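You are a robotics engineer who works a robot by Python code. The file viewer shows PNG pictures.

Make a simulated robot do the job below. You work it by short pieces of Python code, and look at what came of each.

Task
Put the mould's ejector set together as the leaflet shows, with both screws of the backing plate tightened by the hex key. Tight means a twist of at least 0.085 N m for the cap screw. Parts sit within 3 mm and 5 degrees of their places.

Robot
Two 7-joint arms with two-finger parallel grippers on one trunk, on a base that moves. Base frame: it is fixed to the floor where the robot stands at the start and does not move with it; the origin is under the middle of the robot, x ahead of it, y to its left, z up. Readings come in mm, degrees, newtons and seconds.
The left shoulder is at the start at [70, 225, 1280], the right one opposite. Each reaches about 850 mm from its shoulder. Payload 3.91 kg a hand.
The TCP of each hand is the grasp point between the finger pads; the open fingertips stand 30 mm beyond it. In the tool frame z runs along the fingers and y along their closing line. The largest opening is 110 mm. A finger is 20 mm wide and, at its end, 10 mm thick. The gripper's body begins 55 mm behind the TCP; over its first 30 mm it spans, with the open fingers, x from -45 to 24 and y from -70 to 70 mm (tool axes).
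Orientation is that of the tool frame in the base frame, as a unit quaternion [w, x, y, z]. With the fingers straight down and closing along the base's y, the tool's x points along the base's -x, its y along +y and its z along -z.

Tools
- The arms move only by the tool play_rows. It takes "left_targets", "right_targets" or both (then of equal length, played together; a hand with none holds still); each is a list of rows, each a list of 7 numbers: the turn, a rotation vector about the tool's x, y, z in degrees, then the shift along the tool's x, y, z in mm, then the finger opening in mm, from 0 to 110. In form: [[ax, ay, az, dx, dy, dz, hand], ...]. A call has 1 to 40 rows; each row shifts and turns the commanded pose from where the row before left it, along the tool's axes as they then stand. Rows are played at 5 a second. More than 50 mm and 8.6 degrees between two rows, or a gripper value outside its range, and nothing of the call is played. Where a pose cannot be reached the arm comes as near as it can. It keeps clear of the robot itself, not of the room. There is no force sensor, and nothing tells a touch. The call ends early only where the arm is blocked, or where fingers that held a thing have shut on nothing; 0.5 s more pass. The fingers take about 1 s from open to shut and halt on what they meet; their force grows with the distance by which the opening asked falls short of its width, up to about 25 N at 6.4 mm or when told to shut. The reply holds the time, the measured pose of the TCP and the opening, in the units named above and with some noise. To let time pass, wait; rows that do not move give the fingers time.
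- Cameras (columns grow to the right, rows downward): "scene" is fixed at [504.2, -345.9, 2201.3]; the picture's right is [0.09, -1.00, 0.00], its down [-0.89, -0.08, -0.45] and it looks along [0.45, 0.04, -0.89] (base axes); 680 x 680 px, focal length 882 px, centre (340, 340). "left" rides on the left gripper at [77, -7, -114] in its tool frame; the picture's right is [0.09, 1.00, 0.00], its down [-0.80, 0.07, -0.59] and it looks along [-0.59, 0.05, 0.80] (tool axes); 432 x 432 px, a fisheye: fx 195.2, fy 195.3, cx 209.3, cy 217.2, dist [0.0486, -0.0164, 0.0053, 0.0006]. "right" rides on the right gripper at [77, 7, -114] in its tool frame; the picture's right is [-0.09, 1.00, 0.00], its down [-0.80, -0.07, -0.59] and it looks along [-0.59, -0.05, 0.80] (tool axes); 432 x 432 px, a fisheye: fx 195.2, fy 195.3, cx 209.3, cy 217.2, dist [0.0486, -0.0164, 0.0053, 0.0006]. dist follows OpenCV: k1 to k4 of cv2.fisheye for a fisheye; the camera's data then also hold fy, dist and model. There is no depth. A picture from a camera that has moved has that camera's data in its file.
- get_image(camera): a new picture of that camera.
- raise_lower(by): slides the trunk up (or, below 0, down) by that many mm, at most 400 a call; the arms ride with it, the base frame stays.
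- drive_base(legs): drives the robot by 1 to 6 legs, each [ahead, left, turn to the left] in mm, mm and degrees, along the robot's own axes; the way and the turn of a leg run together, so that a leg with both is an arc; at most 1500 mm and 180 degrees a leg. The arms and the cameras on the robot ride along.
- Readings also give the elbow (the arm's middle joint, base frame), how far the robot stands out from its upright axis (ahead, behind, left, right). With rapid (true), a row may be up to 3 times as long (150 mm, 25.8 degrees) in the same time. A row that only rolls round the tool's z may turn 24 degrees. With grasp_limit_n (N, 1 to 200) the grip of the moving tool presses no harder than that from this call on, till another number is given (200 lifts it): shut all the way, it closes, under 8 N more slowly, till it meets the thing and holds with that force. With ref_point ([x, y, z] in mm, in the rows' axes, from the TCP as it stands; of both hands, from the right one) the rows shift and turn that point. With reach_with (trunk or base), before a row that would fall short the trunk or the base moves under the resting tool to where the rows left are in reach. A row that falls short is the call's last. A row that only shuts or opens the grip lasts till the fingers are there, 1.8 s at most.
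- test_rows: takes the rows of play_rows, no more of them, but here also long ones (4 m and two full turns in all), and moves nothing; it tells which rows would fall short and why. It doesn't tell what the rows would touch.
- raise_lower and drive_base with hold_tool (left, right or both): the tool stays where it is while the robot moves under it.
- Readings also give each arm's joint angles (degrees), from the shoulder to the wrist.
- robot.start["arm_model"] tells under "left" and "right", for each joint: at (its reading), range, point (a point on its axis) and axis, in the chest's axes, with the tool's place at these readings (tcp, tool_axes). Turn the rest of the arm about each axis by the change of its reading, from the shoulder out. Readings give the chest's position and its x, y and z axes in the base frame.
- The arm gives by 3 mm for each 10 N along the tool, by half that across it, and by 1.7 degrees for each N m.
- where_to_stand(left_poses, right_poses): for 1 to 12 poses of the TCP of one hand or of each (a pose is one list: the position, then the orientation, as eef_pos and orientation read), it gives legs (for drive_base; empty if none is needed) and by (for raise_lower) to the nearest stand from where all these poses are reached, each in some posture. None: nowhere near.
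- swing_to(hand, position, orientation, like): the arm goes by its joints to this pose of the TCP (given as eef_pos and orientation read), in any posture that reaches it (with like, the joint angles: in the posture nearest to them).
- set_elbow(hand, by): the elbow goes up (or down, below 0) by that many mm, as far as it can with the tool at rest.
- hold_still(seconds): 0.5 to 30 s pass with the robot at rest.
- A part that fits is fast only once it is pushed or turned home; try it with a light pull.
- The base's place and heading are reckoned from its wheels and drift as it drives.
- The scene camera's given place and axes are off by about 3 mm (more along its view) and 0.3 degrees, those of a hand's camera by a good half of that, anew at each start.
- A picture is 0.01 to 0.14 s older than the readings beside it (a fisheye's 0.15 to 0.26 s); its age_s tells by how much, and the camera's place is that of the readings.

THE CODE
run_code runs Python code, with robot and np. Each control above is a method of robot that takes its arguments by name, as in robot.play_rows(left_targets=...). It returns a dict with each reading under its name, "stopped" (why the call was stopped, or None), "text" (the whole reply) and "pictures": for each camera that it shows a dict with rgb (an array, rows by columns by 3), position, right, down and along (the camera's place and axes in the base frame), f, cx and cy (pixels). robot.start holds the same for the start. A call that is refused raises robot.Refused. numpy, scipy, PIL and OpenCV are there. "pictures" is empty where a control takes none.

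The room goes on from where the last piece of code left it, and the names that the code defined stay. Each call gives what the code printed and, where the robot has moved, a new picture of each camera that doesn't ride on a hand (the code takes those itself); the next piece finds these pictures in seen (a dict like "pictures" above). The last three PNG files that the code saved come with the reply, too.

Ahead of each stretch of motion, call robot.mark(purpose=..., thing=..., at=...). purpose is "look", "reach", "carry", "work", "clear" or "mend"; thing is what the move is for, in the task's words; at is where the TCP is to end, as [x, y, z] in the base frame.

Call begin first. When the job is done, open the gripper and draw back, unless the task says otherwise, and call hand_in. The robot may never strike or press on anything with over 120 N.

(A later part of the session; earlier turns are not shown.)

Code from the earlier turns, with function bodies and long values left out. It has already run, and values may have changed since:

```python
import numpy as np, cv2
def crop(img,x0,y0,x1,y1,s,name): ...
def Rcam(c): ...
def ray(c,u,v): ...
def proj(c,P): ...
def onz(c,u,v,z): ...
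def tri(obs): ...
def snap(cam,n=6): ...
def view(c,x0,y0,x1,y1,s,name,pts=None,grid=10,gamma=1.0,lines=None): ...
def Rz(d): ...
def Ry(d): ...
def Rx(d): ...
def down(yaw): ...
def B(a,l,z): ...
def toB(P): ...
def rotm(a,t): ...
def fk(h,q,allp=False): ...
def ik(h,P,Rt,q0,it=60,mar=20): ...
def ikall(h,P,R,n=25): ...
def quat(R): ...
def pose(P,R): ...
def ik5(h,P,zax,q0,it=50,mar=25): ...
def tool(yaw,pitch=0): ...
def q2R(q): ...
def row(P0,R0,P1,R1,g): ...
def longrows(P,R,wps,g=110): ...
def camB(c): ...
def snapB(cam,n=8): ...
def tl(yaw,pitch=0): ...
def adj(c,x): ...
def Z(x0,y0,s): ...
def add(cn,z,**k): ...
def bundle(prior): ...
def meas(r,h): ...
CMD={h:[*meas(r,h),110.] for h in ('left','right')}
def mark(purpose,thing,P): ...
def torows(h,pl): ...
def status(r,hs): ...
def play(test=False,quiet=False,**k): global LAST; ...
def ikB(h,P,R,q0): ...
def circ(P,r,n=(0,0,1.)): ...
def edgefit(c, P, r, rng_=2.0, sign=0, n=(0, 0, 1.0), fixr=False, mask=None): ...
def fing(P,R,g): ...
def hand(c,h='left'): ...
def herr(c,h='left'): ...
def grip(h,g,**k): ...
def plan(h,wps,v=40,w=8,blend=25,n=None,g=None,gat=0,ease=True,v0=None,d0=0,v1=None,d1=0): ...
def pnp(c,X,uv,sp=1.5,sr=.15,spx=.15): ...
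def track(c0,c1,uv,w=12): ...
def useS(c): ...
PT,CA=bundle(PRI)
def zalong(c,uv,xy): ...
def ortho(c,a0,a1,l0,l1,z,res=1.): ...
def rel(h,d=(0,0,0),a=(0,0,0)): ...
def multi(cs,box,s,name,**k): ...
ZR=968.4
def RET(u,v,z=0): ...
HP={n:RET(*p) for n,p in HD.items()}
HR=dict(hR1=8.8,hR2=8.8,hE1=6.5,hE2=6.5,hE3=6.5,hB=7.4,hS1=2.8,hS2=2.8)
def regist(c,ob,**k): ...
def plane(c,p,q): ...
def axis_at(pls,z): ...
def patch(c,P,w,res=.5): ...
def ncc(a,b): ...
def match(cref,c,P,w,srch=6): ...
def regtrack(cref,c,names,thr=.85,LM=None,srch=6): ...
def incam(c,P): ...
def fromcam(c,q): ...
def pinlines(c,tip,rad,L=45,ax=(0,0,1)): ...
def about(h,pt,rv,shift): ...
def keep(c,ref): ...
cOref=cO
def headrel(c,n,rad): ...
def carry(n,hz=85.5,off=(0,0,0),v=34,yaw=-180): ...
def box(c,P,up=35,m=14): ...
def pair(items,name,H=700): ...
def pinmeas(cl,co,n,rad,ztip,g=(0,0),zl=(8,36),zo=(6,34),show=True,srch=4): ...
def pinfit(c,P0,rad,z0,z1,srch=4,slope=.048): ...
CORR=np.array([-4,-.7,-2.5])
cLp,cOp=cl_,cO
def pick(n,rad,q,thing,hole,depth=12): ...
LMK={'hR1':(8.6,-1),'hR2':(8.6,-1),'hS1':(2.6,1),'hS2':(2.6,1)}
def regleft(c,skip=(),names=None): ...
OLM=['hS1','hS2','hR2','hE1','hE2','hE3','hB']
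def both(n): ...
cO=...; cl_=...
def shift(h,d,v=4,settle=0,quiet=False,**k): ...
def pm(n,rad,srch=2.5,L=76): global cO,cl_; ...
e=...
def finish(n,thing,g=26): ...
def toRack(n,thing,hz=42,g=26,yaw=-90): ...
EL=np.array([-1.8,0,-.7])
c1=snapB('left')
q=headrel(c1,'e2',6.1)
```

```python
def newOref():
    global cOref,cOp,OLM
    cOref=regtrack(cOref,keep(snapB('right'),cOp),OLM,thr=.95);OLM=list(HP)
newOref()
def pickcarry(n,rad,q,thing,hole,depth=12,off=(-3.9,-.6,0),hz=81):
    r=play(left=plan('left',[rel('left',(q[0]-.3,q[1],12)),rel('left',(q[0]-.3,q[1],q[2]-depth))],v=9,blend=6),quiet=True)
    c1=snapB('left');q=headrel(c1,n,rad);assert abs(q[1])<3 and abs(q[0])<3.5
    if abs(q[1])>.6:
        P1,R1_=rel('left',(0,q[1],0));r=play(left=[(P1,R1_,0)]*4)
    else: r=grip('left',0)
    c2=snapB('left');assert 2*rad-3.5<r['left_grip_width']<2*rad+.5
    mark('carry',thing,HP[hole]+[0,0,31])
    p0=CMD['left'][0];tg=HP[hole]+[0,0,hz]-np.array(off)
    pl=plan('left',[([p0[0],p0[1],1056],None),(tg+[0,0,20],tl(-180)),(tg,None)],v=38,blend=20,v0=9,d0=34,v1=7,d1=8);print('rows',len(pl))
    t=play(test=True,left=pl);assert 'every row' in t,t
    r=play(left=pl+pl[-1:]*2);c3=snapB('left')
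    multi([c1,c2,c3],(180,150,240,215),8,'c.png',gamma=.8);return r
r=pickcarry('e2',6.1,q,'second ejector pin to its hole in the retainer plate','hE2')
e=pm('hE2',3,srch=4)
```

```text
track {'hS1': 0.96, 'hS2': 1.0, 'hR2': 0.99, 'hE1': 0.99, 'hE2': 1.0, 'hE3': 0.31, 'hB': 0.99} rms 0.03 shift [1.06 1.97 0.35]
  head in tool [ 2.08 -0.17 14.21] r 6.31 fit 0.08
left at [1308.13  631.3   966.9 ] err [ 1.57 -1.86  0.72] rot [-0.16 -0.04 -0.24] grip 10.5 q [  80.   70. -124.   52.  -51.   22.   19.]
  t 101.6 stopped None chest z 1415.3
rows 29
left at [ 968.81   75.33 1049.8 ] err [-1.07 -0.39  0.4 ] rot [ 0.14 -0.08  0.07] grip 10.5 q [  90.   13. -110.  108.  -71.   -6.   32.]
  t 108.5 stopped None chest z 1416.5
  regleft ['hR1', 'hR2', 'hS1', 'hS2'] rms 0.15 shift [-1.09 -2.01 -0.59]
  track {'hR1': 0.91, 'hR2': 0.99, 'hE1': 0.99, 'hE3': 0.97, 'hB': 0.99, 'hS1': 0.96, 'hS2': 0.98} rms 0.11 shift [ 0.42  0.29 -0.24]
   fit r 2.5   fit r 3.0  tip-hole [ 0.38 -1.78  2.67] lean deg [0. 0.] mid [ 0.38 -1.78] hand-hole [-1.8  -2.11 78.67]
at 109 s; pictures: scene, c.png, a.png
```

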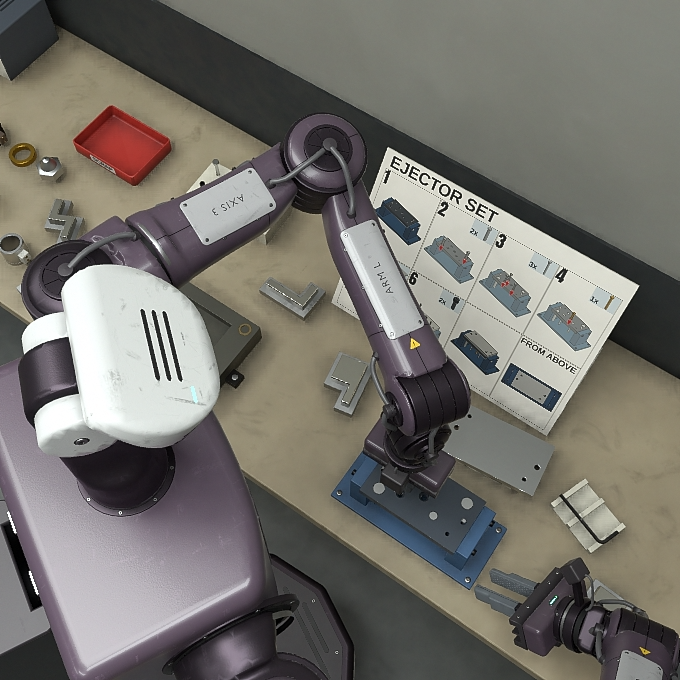

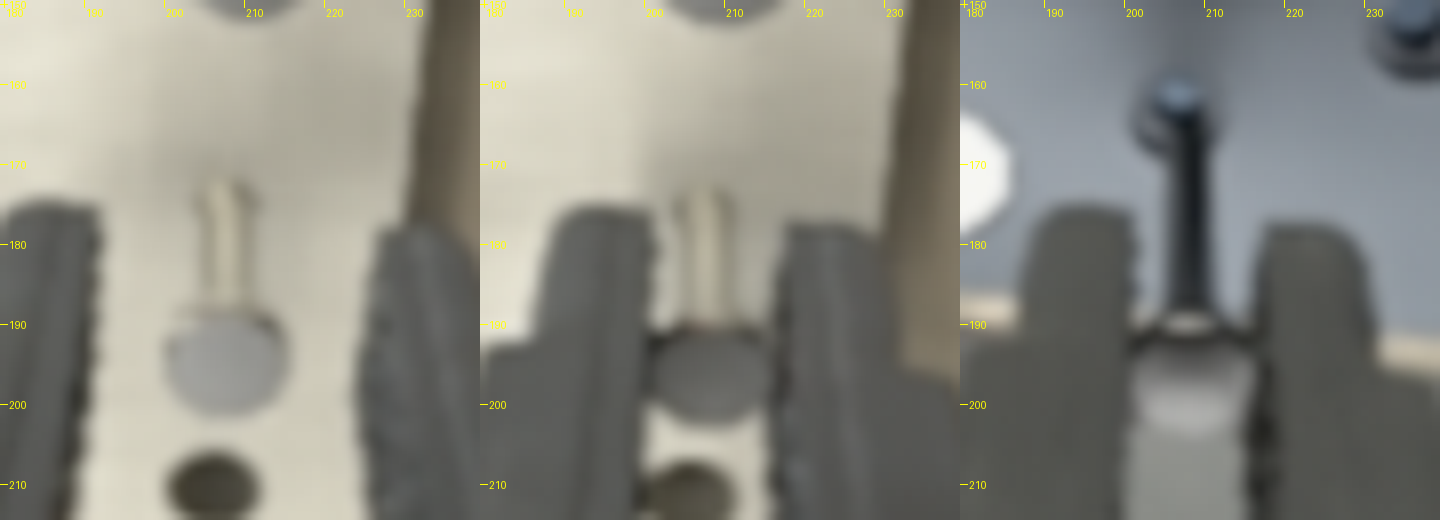

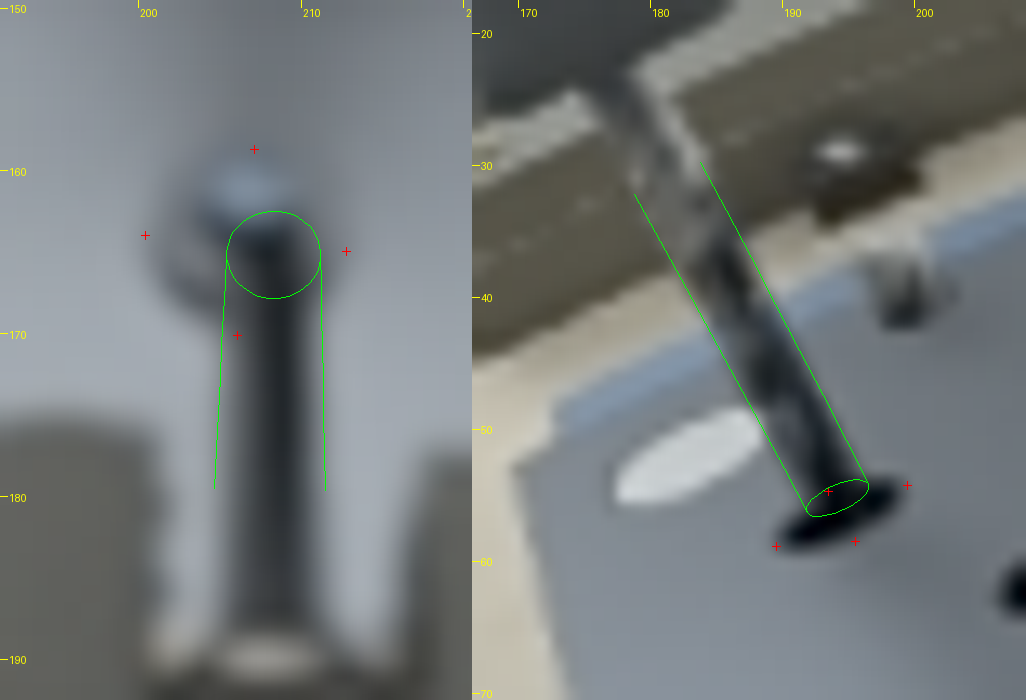

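```python
def enter(n,rad,e,bias=(0,-.5)):
    r=shift('left',[-e[0]+bias[0],-e[1]+bias[1],-2-e[2]],v=3,settle=2,quiet=True);e=pm(n,rad)
    for k in range(2):
        if np.hypot(*e[:2])<.65: break
        r=shift('left',[-.8*e[0],-.8*e[1],-.4],v=3,settle=2,quiet=True);e=pm(n,rad)
    assert np.hypot(*e[:2])<.65
    c0=cl_;r=shift('left',[-.6*e[0],-.6*e[1],-9.5-e[2]],v=3,settle=1);e=pm(n,rad);multi([c0,cl_],(185,150,235,220),10,'b.png',gamma=.7);return e
e=enter('hE2',3,e)
```

```text
regleft ['hR1', 'hR2', 'hS1'] rms 0.07 shift [-0.17 -0.24 -0.43]
  track {'hR1': 0.92, 'hR2': 0.99, 'hE1': 0.99, 'hE3': 0.96, 'hB': 0.98, 'hS1': 0.96, 'hS2': 0.98} rms 0.15 shift [ 0.57  0.26 -0.1 ]
   fit r 2.5   fit r 2.8  tip-hole [ 0.42  2.33 -2.61] lean deg [0. 0.] mid [0.42 2.33] hand-hole [-1.53  1.96 73.39]
  regleft ['hR1', 'hR2', 'hS1', 'hS2'] rms 0.1 shift [ 0.22 -0.16 -0.32]
  track {'hR1': 0.9, 'hR2': 0.99, 'hE1': 0.99, 'hE3': 0.96, 'hB': 0.98, 'hS1': 0.96, 'hS2': 0.98} rms 0.13 shift [ 0.54  0.25 -0.43]
   fit r 2.6   fit r 2.8  tip-hole [ 1.05 -0.03 -2.1 ] lean deg [0.69 0.05] mid [ 1.29 -0.01] hand-hole [-0.91 -0.33 73.9 ]
  regleft ['hR1', 'hR2', 'hS1', 'hS2'] rms 0.15 shift [ 0.01 -0.65 -1.39]
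  track {'hR1': 0.91, 'hR2': 0.99, 'hE1': 0.99, 'hE3': 0.96, 'hB': 0.98, 'hS1': 0.96, 'hS2': 0.98} rms 0.14 shift [ 0.49  0.21 -0.14]
   fit r 2.6   fit r 2.8  tip-hole [ 0.28  0.42 -3.87] lean deg [-0.46 -0.03] mid [0.12 0.41] hand-hole [-2.1   0.04 72.13]
left at [ 968.53   72.76 1043.9 ] err [ 0.42 -2.14  5.61] rot [-0.08 -0.14 -0.05] grip 10.6 q [  90.   12. -110.  107.  -70.   -7.   32.]
  t 112.6 stopped None chest z 1416.1
  regleft ['hR1', 'hR2', 'hS1', 'hS2'] rms 0.09 shift [-0.12  0.43  0.3 ]
  track {'hR1': 0.9, 'hR2': 0.99, 'hE1': 0.99, 'hE3': 0.95, 'hB': 0.99, 'hS1': 0.97, 'hS2': 0.98} rms 0.12 shift [ 0.03  0.55 -0.3 ]
   fit r 2.5   fit r 2.8  tip-hole [ 0.05  0.99 -3.89] lean deg [-0.92 -1.48] mid [-0.27  0.47] hand-hole [-2.86 -1.24 72.11]
at 113 s; pictures: scene, a.png, b.png
```

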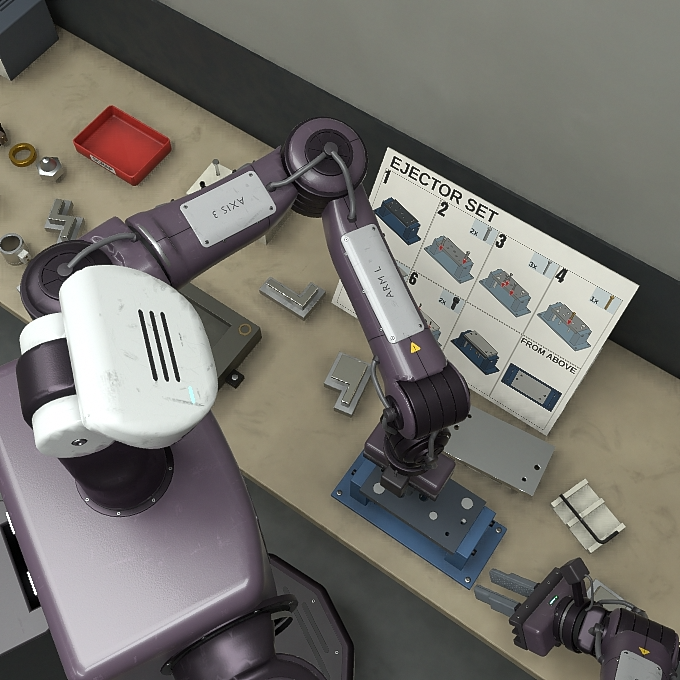

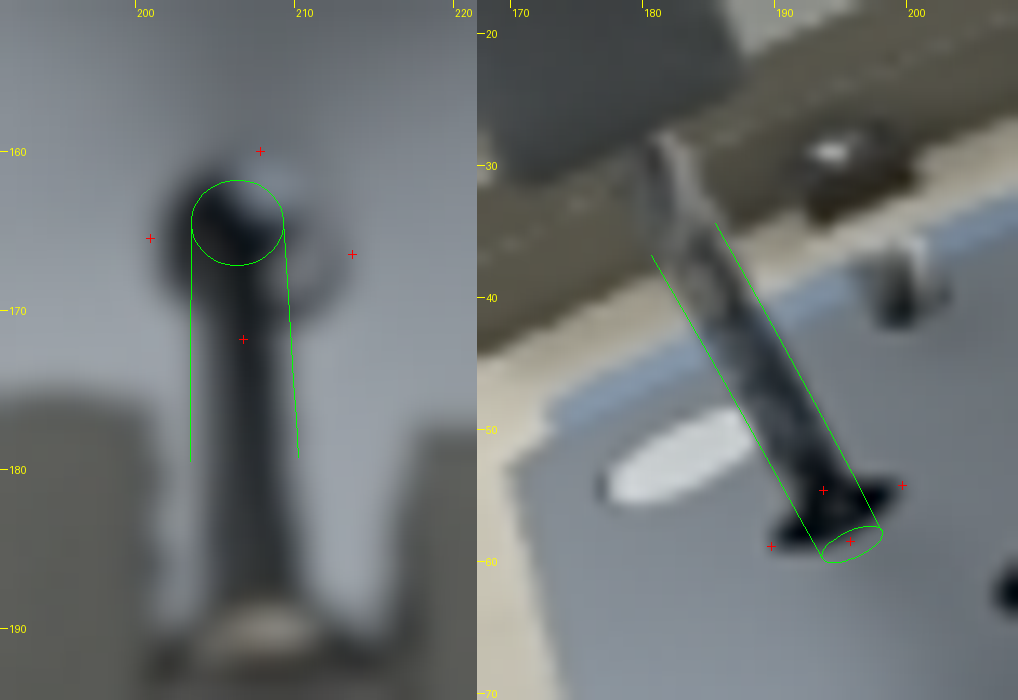

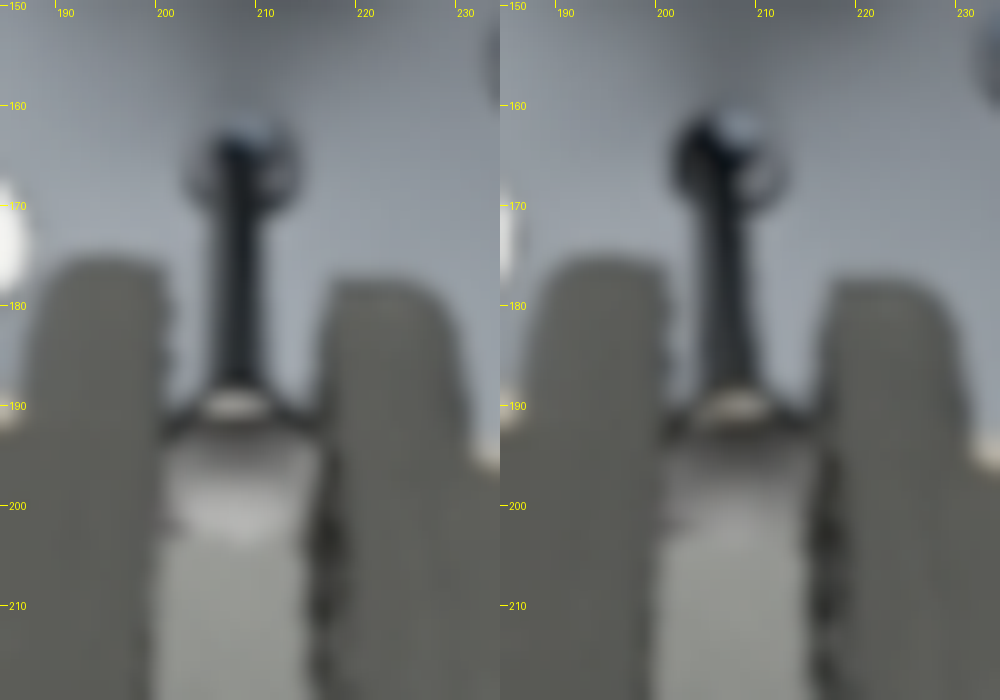

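```python
r=shift('left',[0,-.3,7],v=4,settle=2);e=pm('hE2',3,L=77)
```

```text
left at [ 968.47   74.1  1045.9 ] err [ 0.35 -0.5   0.61] rot [ 0.17 -0.19 -0.05] grip 10.5 q [  90.   12. -110.  107.  -71.   -6.   32.]
  t 113.9 stopped None chest z 1415.1
  regleft ['hR1', 'hR2', 'hS1', 'hS2'] rms 0.13 shift [-0.17  0.29 -1.64]
  track {'hR1': 0.9, 'hR2': 0.99, 'hE1': 0.99, 'hE3': 0.96, 'hB': 0.98, 'hS1': 0.96, 'hS2': 0.98} rms 0.15 shift [ 0.43  0.41 -0.09]
   fit r 2.4   fit r 2.7  tip-hole [-0.    2.26 -2.77] lean deg [-0.24 -1.87] mid [-0.09  1.61] hand-hole [-2.31 -0.34 74.23]
at 114 s; pictures: scene, a.png
```

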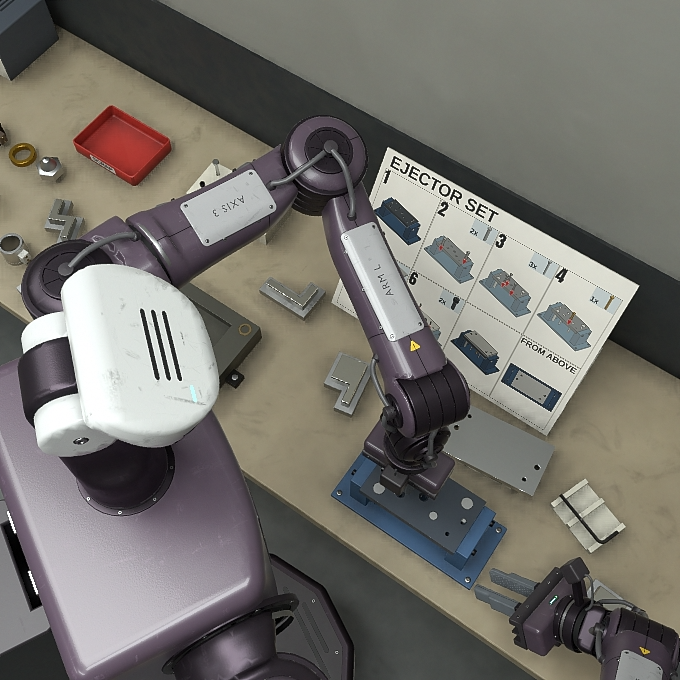

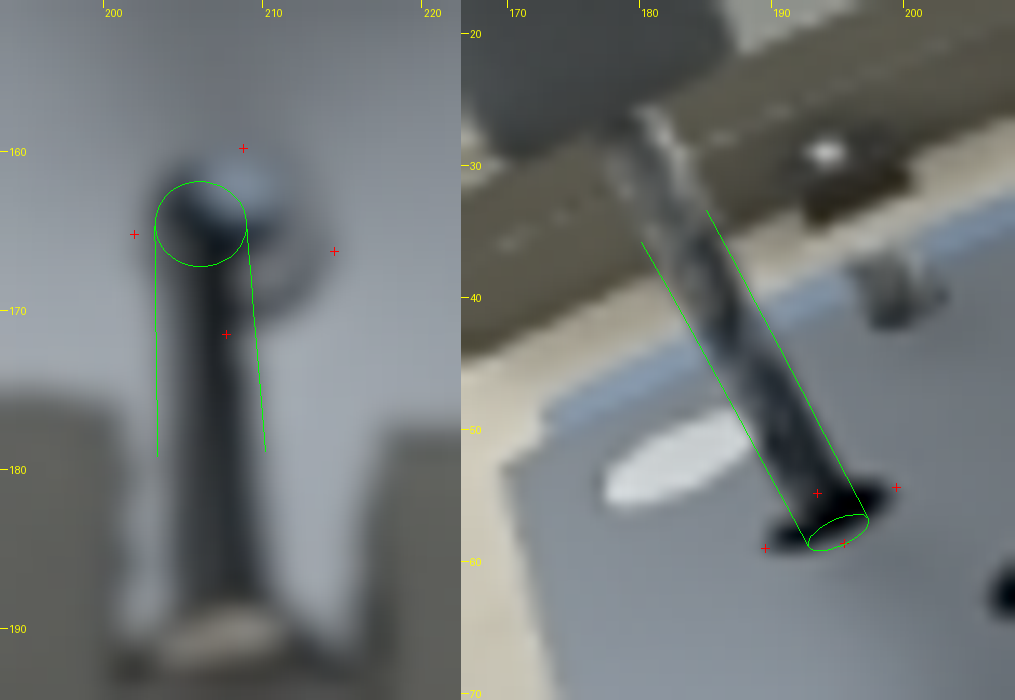

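```python
r=shift('left',[0,-2.1,-1.2],v=1.2,settle=2);e=pm('hE2',3,L=77)
```

```text
left at [ 968.37   72.44 1044.8 ] err [ 0.26 -0.06  0.71] rot [ 0.17 -0.19 -0.05] grip 10.5 q [  90.   12. -110.  106.  -71.   -6.   32.]
  t 115.2 stopped None chest z 1415.1
  regleft ['hR1', 'hR2', 'hS1', 'hS2'] rms 0.14 shift [ 0.3   1.01 -1.41]
  track {'hR1': 0.9, 'hR2': 0.99, 'hE1': 0.99, 'hE3': 0.95, 'hB': 0.98, 'hS1': 0.96, 'hS2': 0.98} rms 0.14 shift [ 0.47  0.21 -0.07]
   fit r 2.5   fit r 2.7  tip-hole [-0.05  0.07 -4.84] lean deg [-1.14 -2.22] mid [-0.45 -0.7 ] hand-hole [-2.54 -2.71 72.16]
at 115 s; pictures: scene, a.png
```

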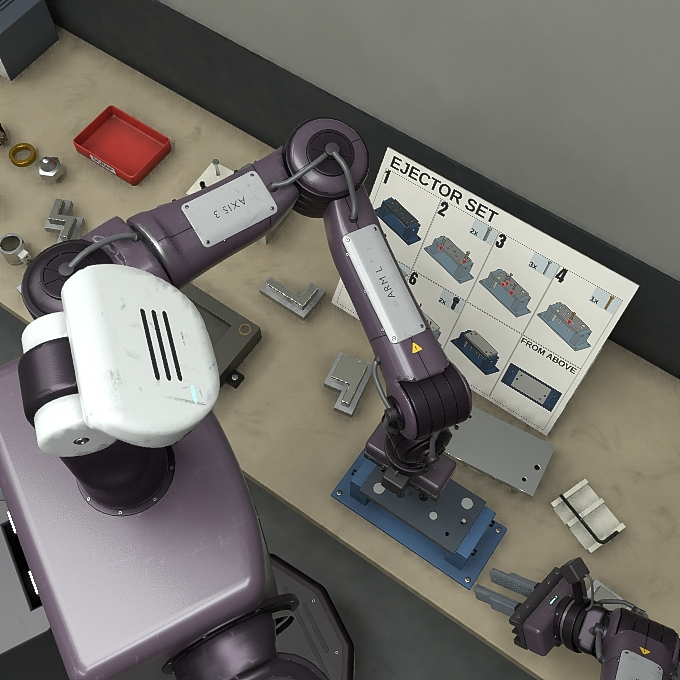

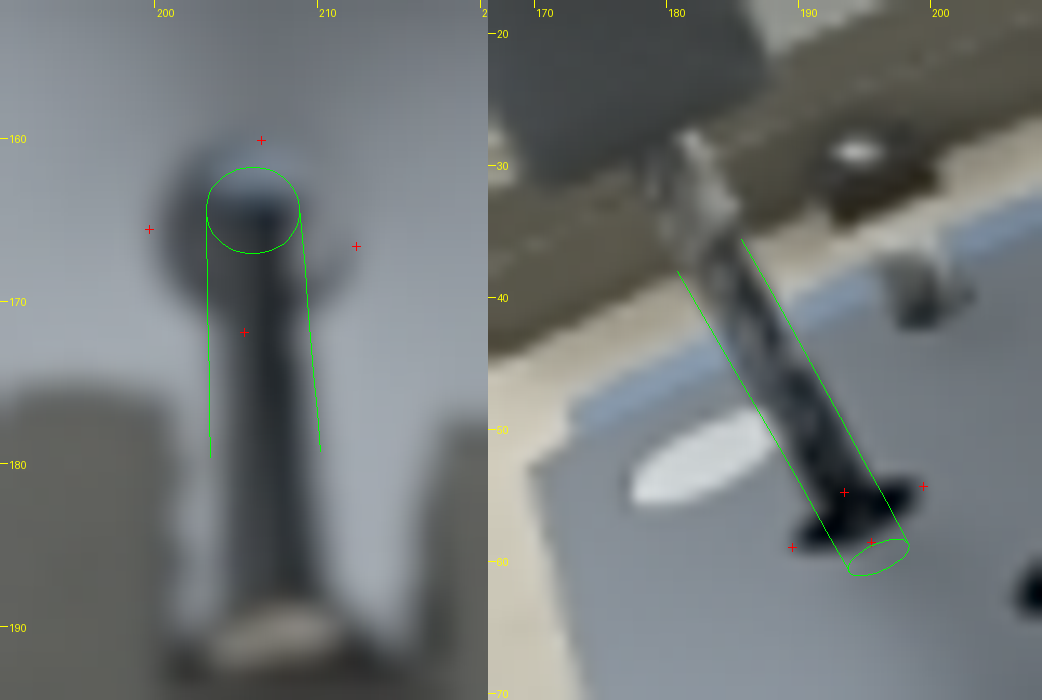

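```python
r=shift('left',[.15,0,-3.2],v=1,settle=2);e=pm('hE2',3,L=77)
```

```text
left at [ 968.1    72.52 1041.7 ] err [-0.16  0.02  0.81] rot [ 0.14 -0.08 -0.05] grip 10.5 q [  89.   12. -110.  106.  -71.   -7.   32.]
  t 116.7 stopped None chest z 1415.1
  regleft ['hR1', 'hR2', 'hS1', 'hS2'] rms 0.13 shift [-0.37  0.84 -1.1 ]
  track {'hR1': 0.89, 'hR2': 0.99, 'hE1': 0.99, 'hE3': 0.95, 'hB': 0.98, 'hS1': 0.96, 'hS2': 0.98} rms 0.16 shift [ 0.54  0.3  -0.2 ]
   fit r 2.5   fit r 2.7  tip-hole [-0.13  0.11 -7.28] lean deg [-1.14 -2.22] mid [-0.52 -0.67] hand-hole [-3.   -2.76 69.72]
at 117 s; pictures: scene, a.png
```

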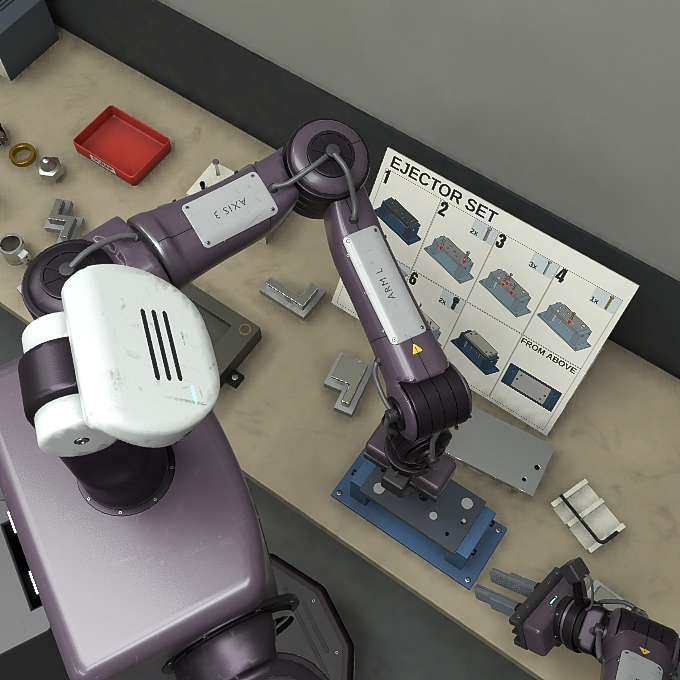

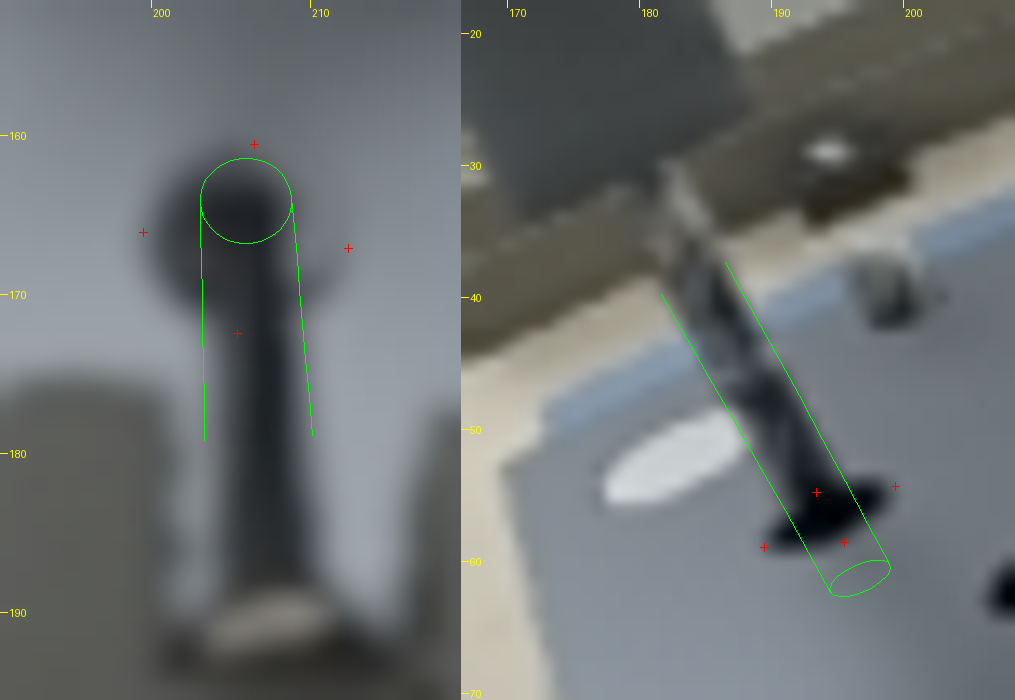

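```python
ax=np.array([np.radians(-.8),np.radians(-2.1),1]);P1,R1_=about('left',CMD['left'][0]-[0,0,76],np.cross(ax,[0,0,1]),np.array([0,0,-5.]))
r=play(left=plan('left',[(P1,R1_),(P1+[0,-.7,-32.3],None)],v=9,v0=2,d0=6,blend=2))
mark('clear','second ejector pin',CMD['left'][0]+[0,0,30])
r=grip('left',26);c=snapB('left');view(c,170,150,250,225,8,'a.png',gamma=.7)
EL=np.array([-1.4,-1.3,-.7])
r=toRack('e1','third ejector pin in the rack')
c1=snapB('left');herr(c1);q=headrel(c1,'e1',6.1);view(c1,130,100,280,235,6,'c.png',pts=proj(c1,[hand(c1)[0]+hand(c1)[1]@q]))
view(snapB('right'),160,20,290,125,7,'b.png',gamma=.7);newOref()
```

```text
left at [ 968.92   73.9  1004.5 ] err [-0.4  -0.68  0.96] rot [ 0.15 -0.13  0.07] grip 10.5 q [  86.   13. -114.  104.  -64.  -11.   28.]
  t 119.1 stopped None chest z 1415.0
left at [ 969.3    73.65 1003.1 ] err [-0.03 -0.93 -0.44] rot [ 0.12 -0.02  0.06] grip 25.6 q [  86.   13. -114.  104.  -64.  -11.   28.]
  t 120.1 stopped None chest z 1415.0
left at [1304.81  673.31  995.7 ] err [-0.1  -2.37  0.68] rot [-0.31 -0.08  0.17] grip 25.6 q [  82.   74. -123.   48.  -56.   24.   11.]
  t 125.5 stopped None chest z 1415.0
 hand(cam) [1301.33  673.67  993.91] minus cmd [-3.58 -2.01 -1.11] rot [-0.31 -0.01  0.06]
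  head in tool [-0.65  0.47 41.59] r 6.52 fit 0.12
  track {'hR1': 1.0, 'hR2': 1.0, 'hE1': 1.0, 'hE2': 0.31, 'hE3': 1.0, 'hB': 1.0, 'hS1': 1.0, 'hS2': 1.0} rms 0.02 shift [1.03 1.99 0.23]
at 126 s; pictures: scene, a.png, c.png, b.png
```

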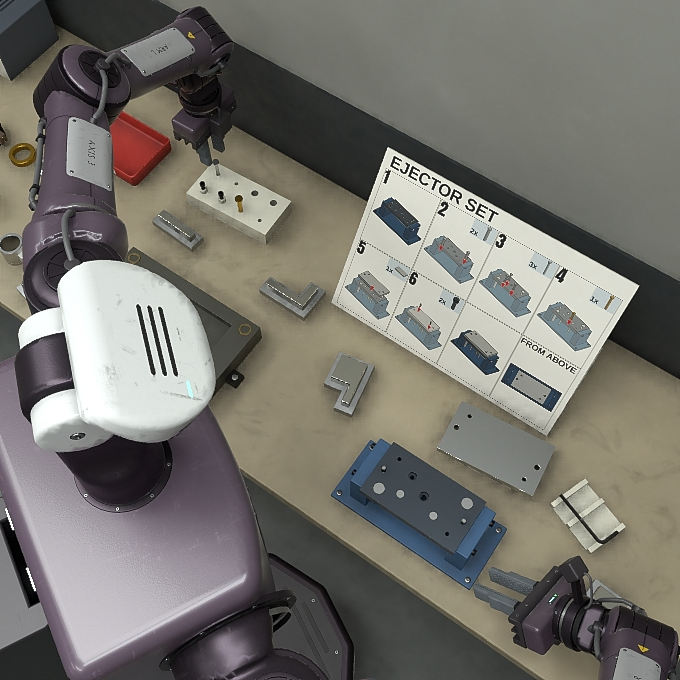

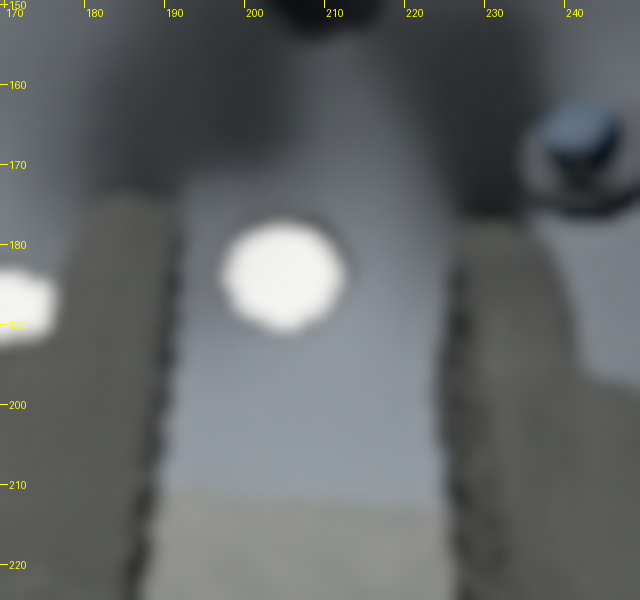

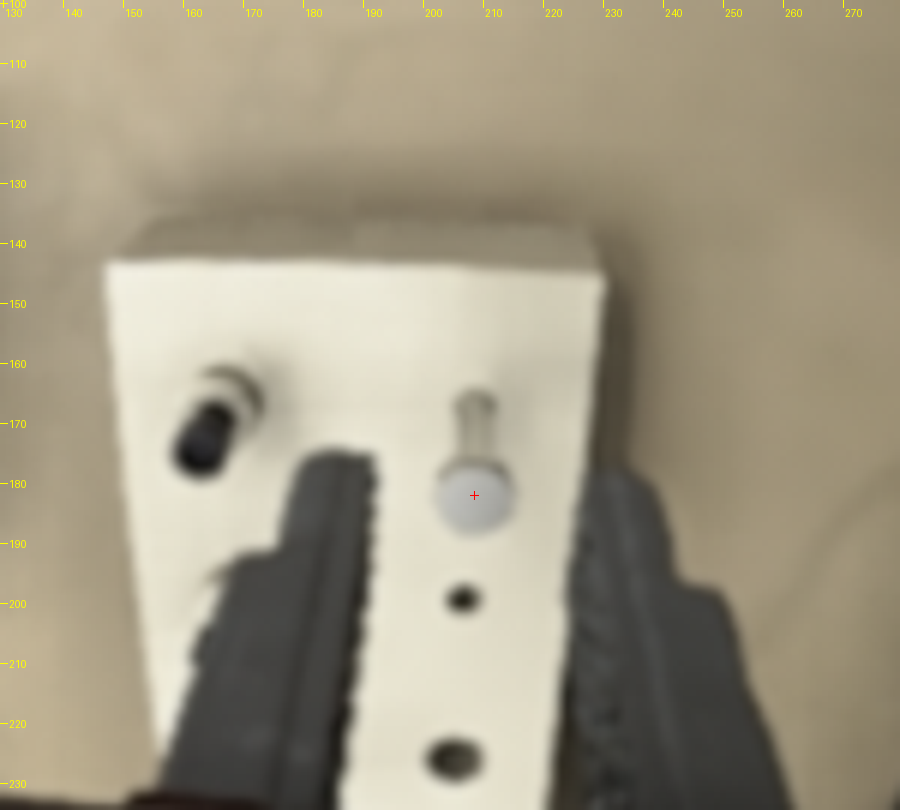

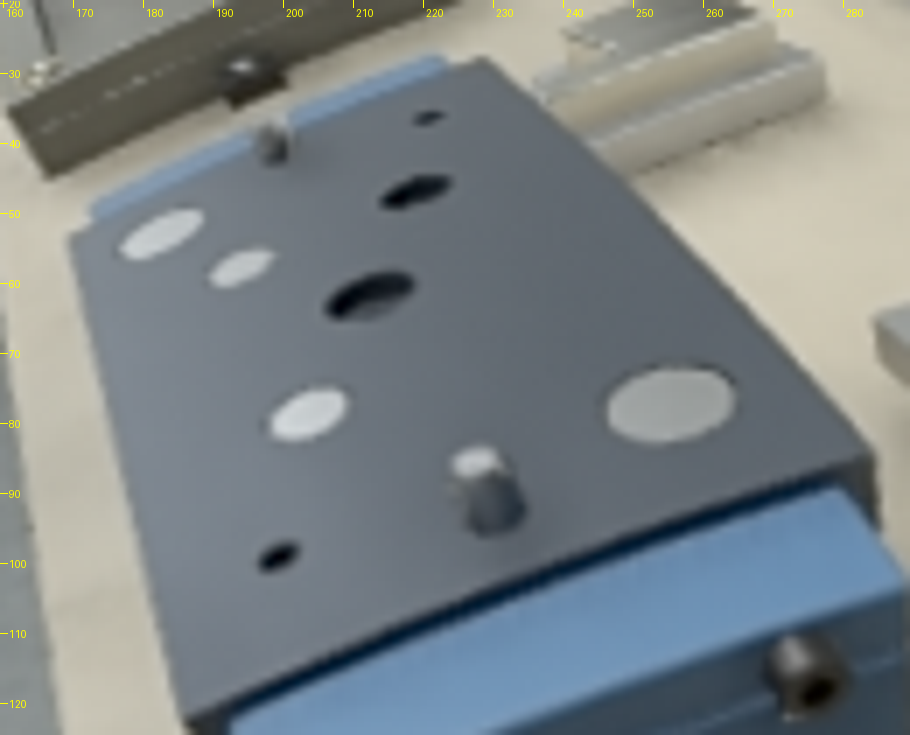

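```python
LMK.update(hE2=(6.2,-1),hE3=(6.2,-1))
def pickcarry(n,rad,q,thing,hole,depth=12,off=(-3.2,0,0),hz=80):
    p=plan('left',[rel('left',(q[0]-.3,q[1],12)),rel('left',(q[0]-.3,q[1],q[2]-depth))],v=9,blend=6);r=play(left=p+p[-1:],quiet=True)
    c1=snapB('left');q=headrel(c1,n,rad);assert abs(q[1])<3 and abs(q[0])<3.5
    if abs(q[1])>.6:
        P1,R1_=rel('left',(0,q[1],0));r=play(left=[(P1,R1_,0)]*4)
    else: r=grip('left',0)
    c2=snapB('left');assert 2*rad-3.5<r['left_grip_width']<2*rad+.5
    mark('carry',thing,HP[hole]+[0,0,31])
    p0=CMD['left'][0];tg=HP[hole]+[0,0,hz]-np.array(off)
    pl=plan('left',[([p0[0],p0[1],1056],None),(tg+[0,0,22],tl(-180)),(tg,None)],v=38,blend=20,v0=9,d0=34,v1=3.5,d1=8);print('rows',len(pl))
    t=play(test=True,left=pl);assert 'every row' in t,t
    r=play(left=pl+pl[-1:]*2);c3=snapB('left')
    multi([c1,c2,c3],(180,150,240,215),8,'c.png',gamma=.8);return r
r=pickcarry('e1',6.1,q,'third ejector pin to its hole in the retainer plate','hE1')
e=pm('hE1',3,srch=4,L=77)
```

```text
head in tool [ 0.95  0.6  12.11] r 6.25 fit 0.07
left at [1305.41  672.85  965.  ] err [ 0.03 -1.89 -0.43] rot [-0.26  0.02  0.17] grip 10.8 q [  75.   70. -122.   44.  -51.   28.   14.]
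  t 127.6 stopped None chest z 1415.0
rows 33
left at [1002.44   71.72 1049.8 ] err [ 1.27 -2.74  1.4 ] rot [-0.06  0.22  0.07] grip 10.8 q [  90.   15. -110.  104.  -70.   -5.   26.]
  t 135.3 stopped None chest z 1419.4
  regleft ['hR1', 'hR2', 'hS1', 'hS2', 'hE3'] rms 0.14 shift [-1.11 -2.1   0.94]
  track {'hR1': 0.99, 'hR2': 0.99, 'hE2': 0.99, 'hE3': 0.99, 'hB': 0.99, 'hS1': 0.97, 'hS2': 1.0} rms 0.05 shift [ 0.24  0.34 -0.32]
   fit r 2.3   fit r 2.4  tip-hole [-2.95 -3.19  1.11] lean deg [-1.83  0.1 ] mid [-3.59 -3.16] hand-hole [-2.65 -3.03 78.11]
at 135 s; pictures: scene, c.png, a.png
```

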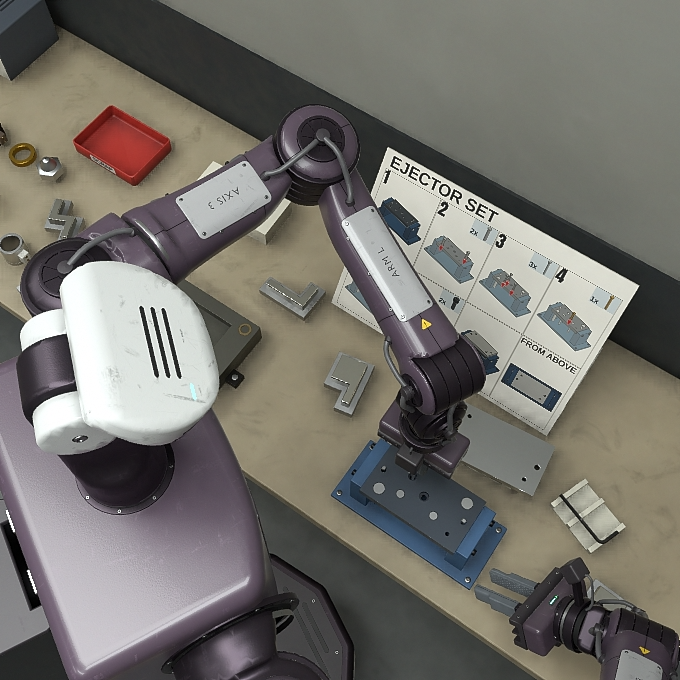

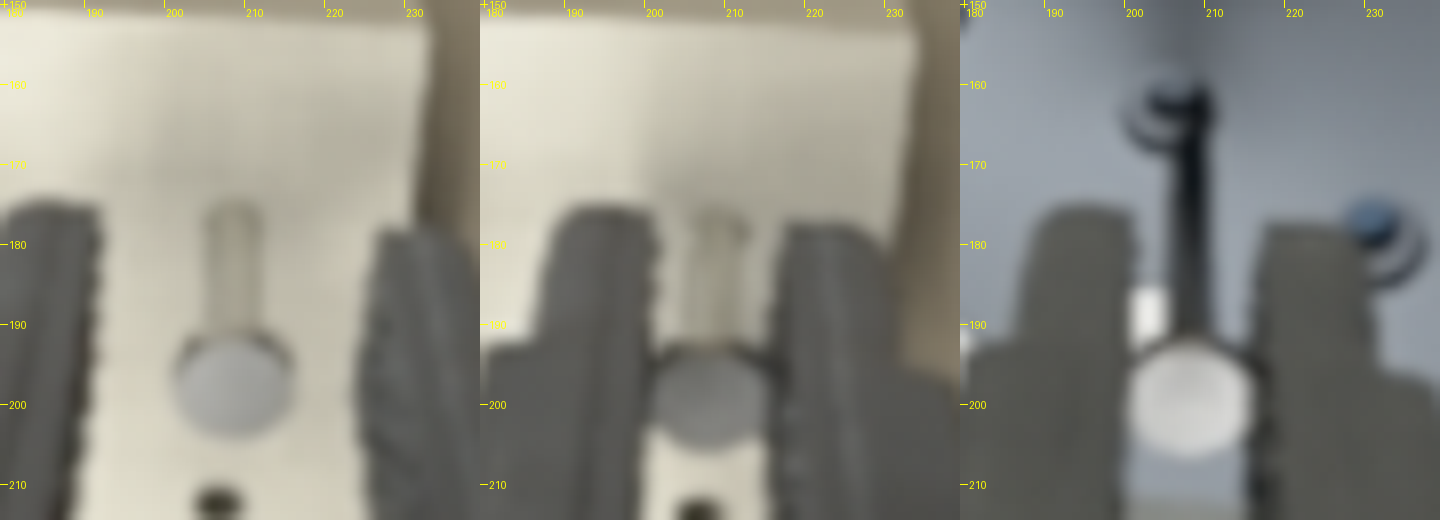

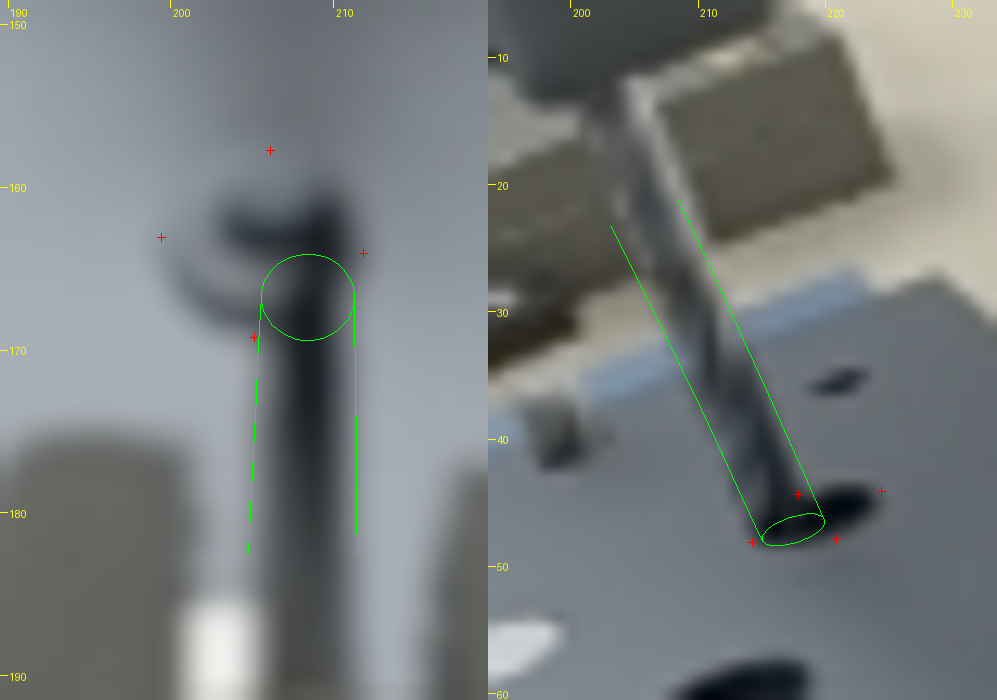

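```python
r=shift('left',[3.1,1.5,-1.5],v=1.6,settle=2);e=pm('hE1',3,L=76)
```

```text
left at [1003.11   75.21 1048.4 ] err [-1.15 -0.76  1.5 ] rot [-0.06  0.22  0.07] grip 10.8 q [  92.   16. -111.  104.  -69.   -4.   26.]
  t 136.5 stopped None chest z 1414.4
  regleft ['hR1', 'hR2', 'hS1', 'hS2', 'hE3'] rms 0.09 shift [-0.35 -0.1  -0.76]
  track {'hR1': 0.98, 'hR2': 0.99, 'hE2': 0.99, 'hE3': 0.99, 'hB': 0.99, 'hS1': 0.76, 'hS2': 0.99} rms 0.06 shift [0.01 0.15 0.02]
   fit r 2.6   fit r 2.4  tip-hole [0.51 0.94 0.54] lean deg [-1.4  -0.11] mid [0.02 0.9 ] hand-hole [ 1.19  1.   76.54]
at 137 s; pictures: scene, a.png
```

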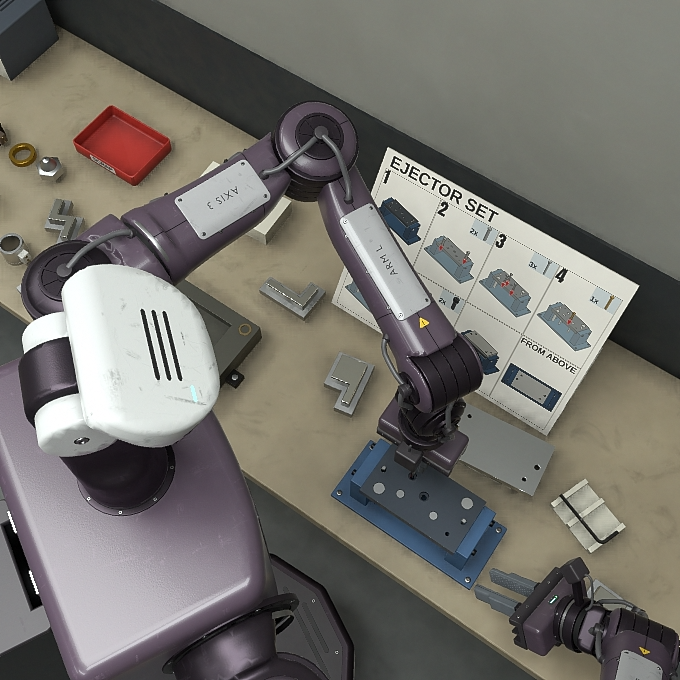

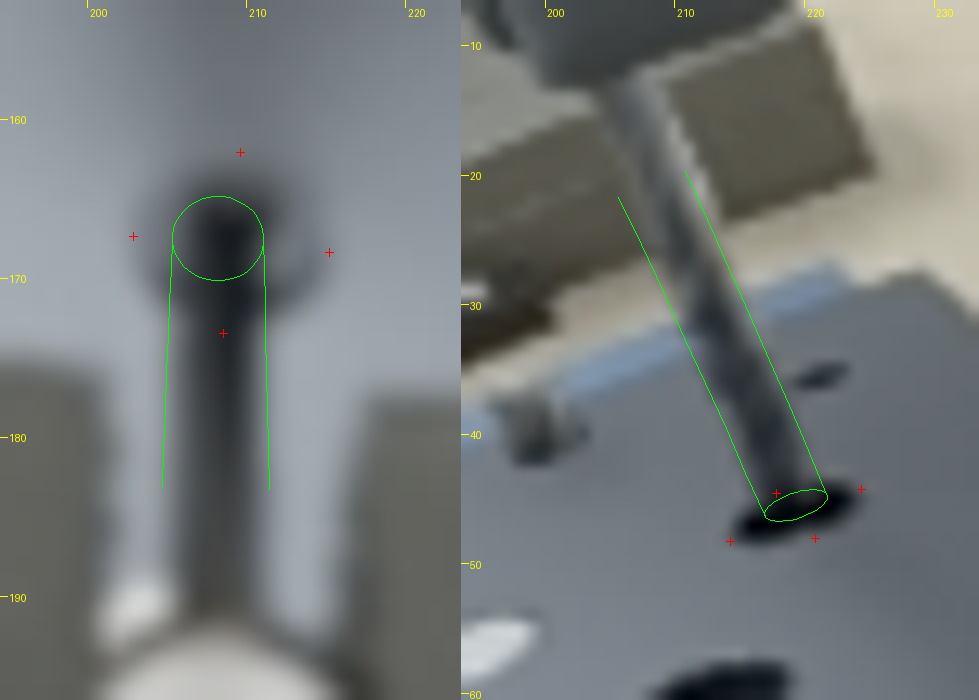

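```python
def pm(n,rad,srch=2.5,L=76):
    global cl_,cO
    cl_,cO=both(n);tip,ax=pinmeas(cl_,cO,n,rad,hand(cl_)[0][2]-ZR-L,srch=srch,zo=(5,42));e=tip+5*ax-HP[n];e[2]=tip[2]-HP[n][2];return e
r=shift('left',[-.5,-.9,-3.8],v=1.4,settle=2);e=pm('hE1',3)
if np.hypot(*e[:2])<.6:
    r=shift('left',[-.8*e[0],-.8*e[1],-8-e[2]],v=1.2,settle=1);e=pm('hE1',3)
```

```text
left at [1004.1    74.27 1044.4 ] err [ 0.33 -0.79  1.3 ] rot [-0.06  0.22  0.07] grip 10.8 q [  91.   16. -111.  104.  -69.   -4.   26.]
  t 138.0 stopped None chest z 1414.4
  regleft ['hR1', 'hR2', 'hS1', 'hS2', 'hE2', 'hE3'] rms 0.18 shift [ 0.61  0.43 -0.17]
  track {'hR1': 0.99, 'hR2': 0.99, 'hE2': 0.99, 'hE3': 0.99, 'hB': 0.99, 'hS1': 0.77, 'hS2': 1.0} rms 0.06 shift [ 0.23 -0.05  0.06]
   fit r 2.6   fit r 2.5  tip-hole [ 0.46  0.44 -2.93] lean deg [-0.47 -0.04] mid [0.3  0.43] hand-hole [ 1.62  0.63 73.07]
at 138 s; pictures: scene, a.png
```

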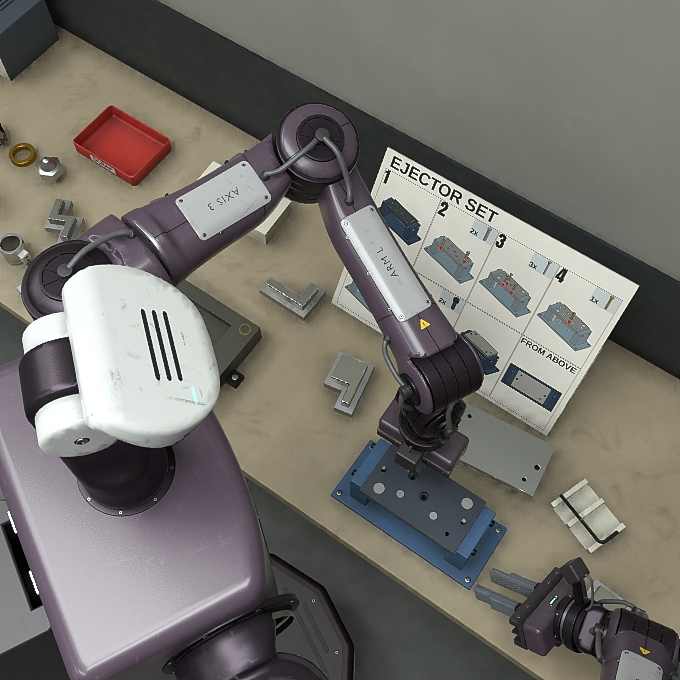

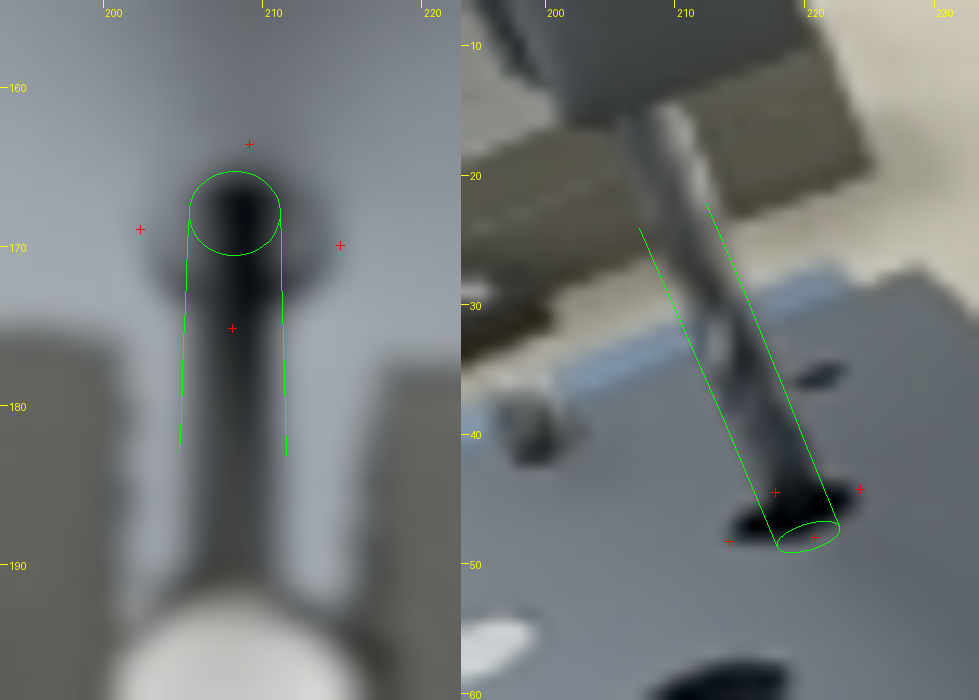

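```python
def dive(e,dz,v=1.2):
    p0=CMD['left'][0];p=plan('left',[(p0+[-e[0],-e[1],-1],None),(p0+[-e[0],-e[1],-dz],None)],v=v,blend=.5);return play(left=p+p[-1:])
r=dive([.55,.45],5.5);e=pm('hE1',3)
```

```text
left at [1003.58   73.98 1039.7 ] err [ 0.36 -0.64  2.1 ] rot [-0.06  0.22  0.07] grip 10.8 q [  90.   15. -112.  104.  -69.   -5.   26.]
  t 139.7 stopped None chest z 1414.4
  regleft ['hR1', 'hR2', 'hS1', 'hS2', 'hE3'] rms 0.11 shift [-0.42 -0.59 -0.3 ]
  track {'hR1': 0.99, 'hR2': 0.98, 'hE2': 0.99, 'hE3': 0.99, 'hB': 0.99, 'hS1': 0.78, 'hS2': 0.99} rms 0.06 shift [ 0.09  0.14 -0.13]
   fit r 2.6   fit r 2.4  tip-hole [ 0.36  0.13 -7.87] lean deg [-0.93 -0.07] mid [0.03 0.1 ] hand-hole [ 1.14  0.18 68.13]
at 140 s; pictures: scene, a.png
```

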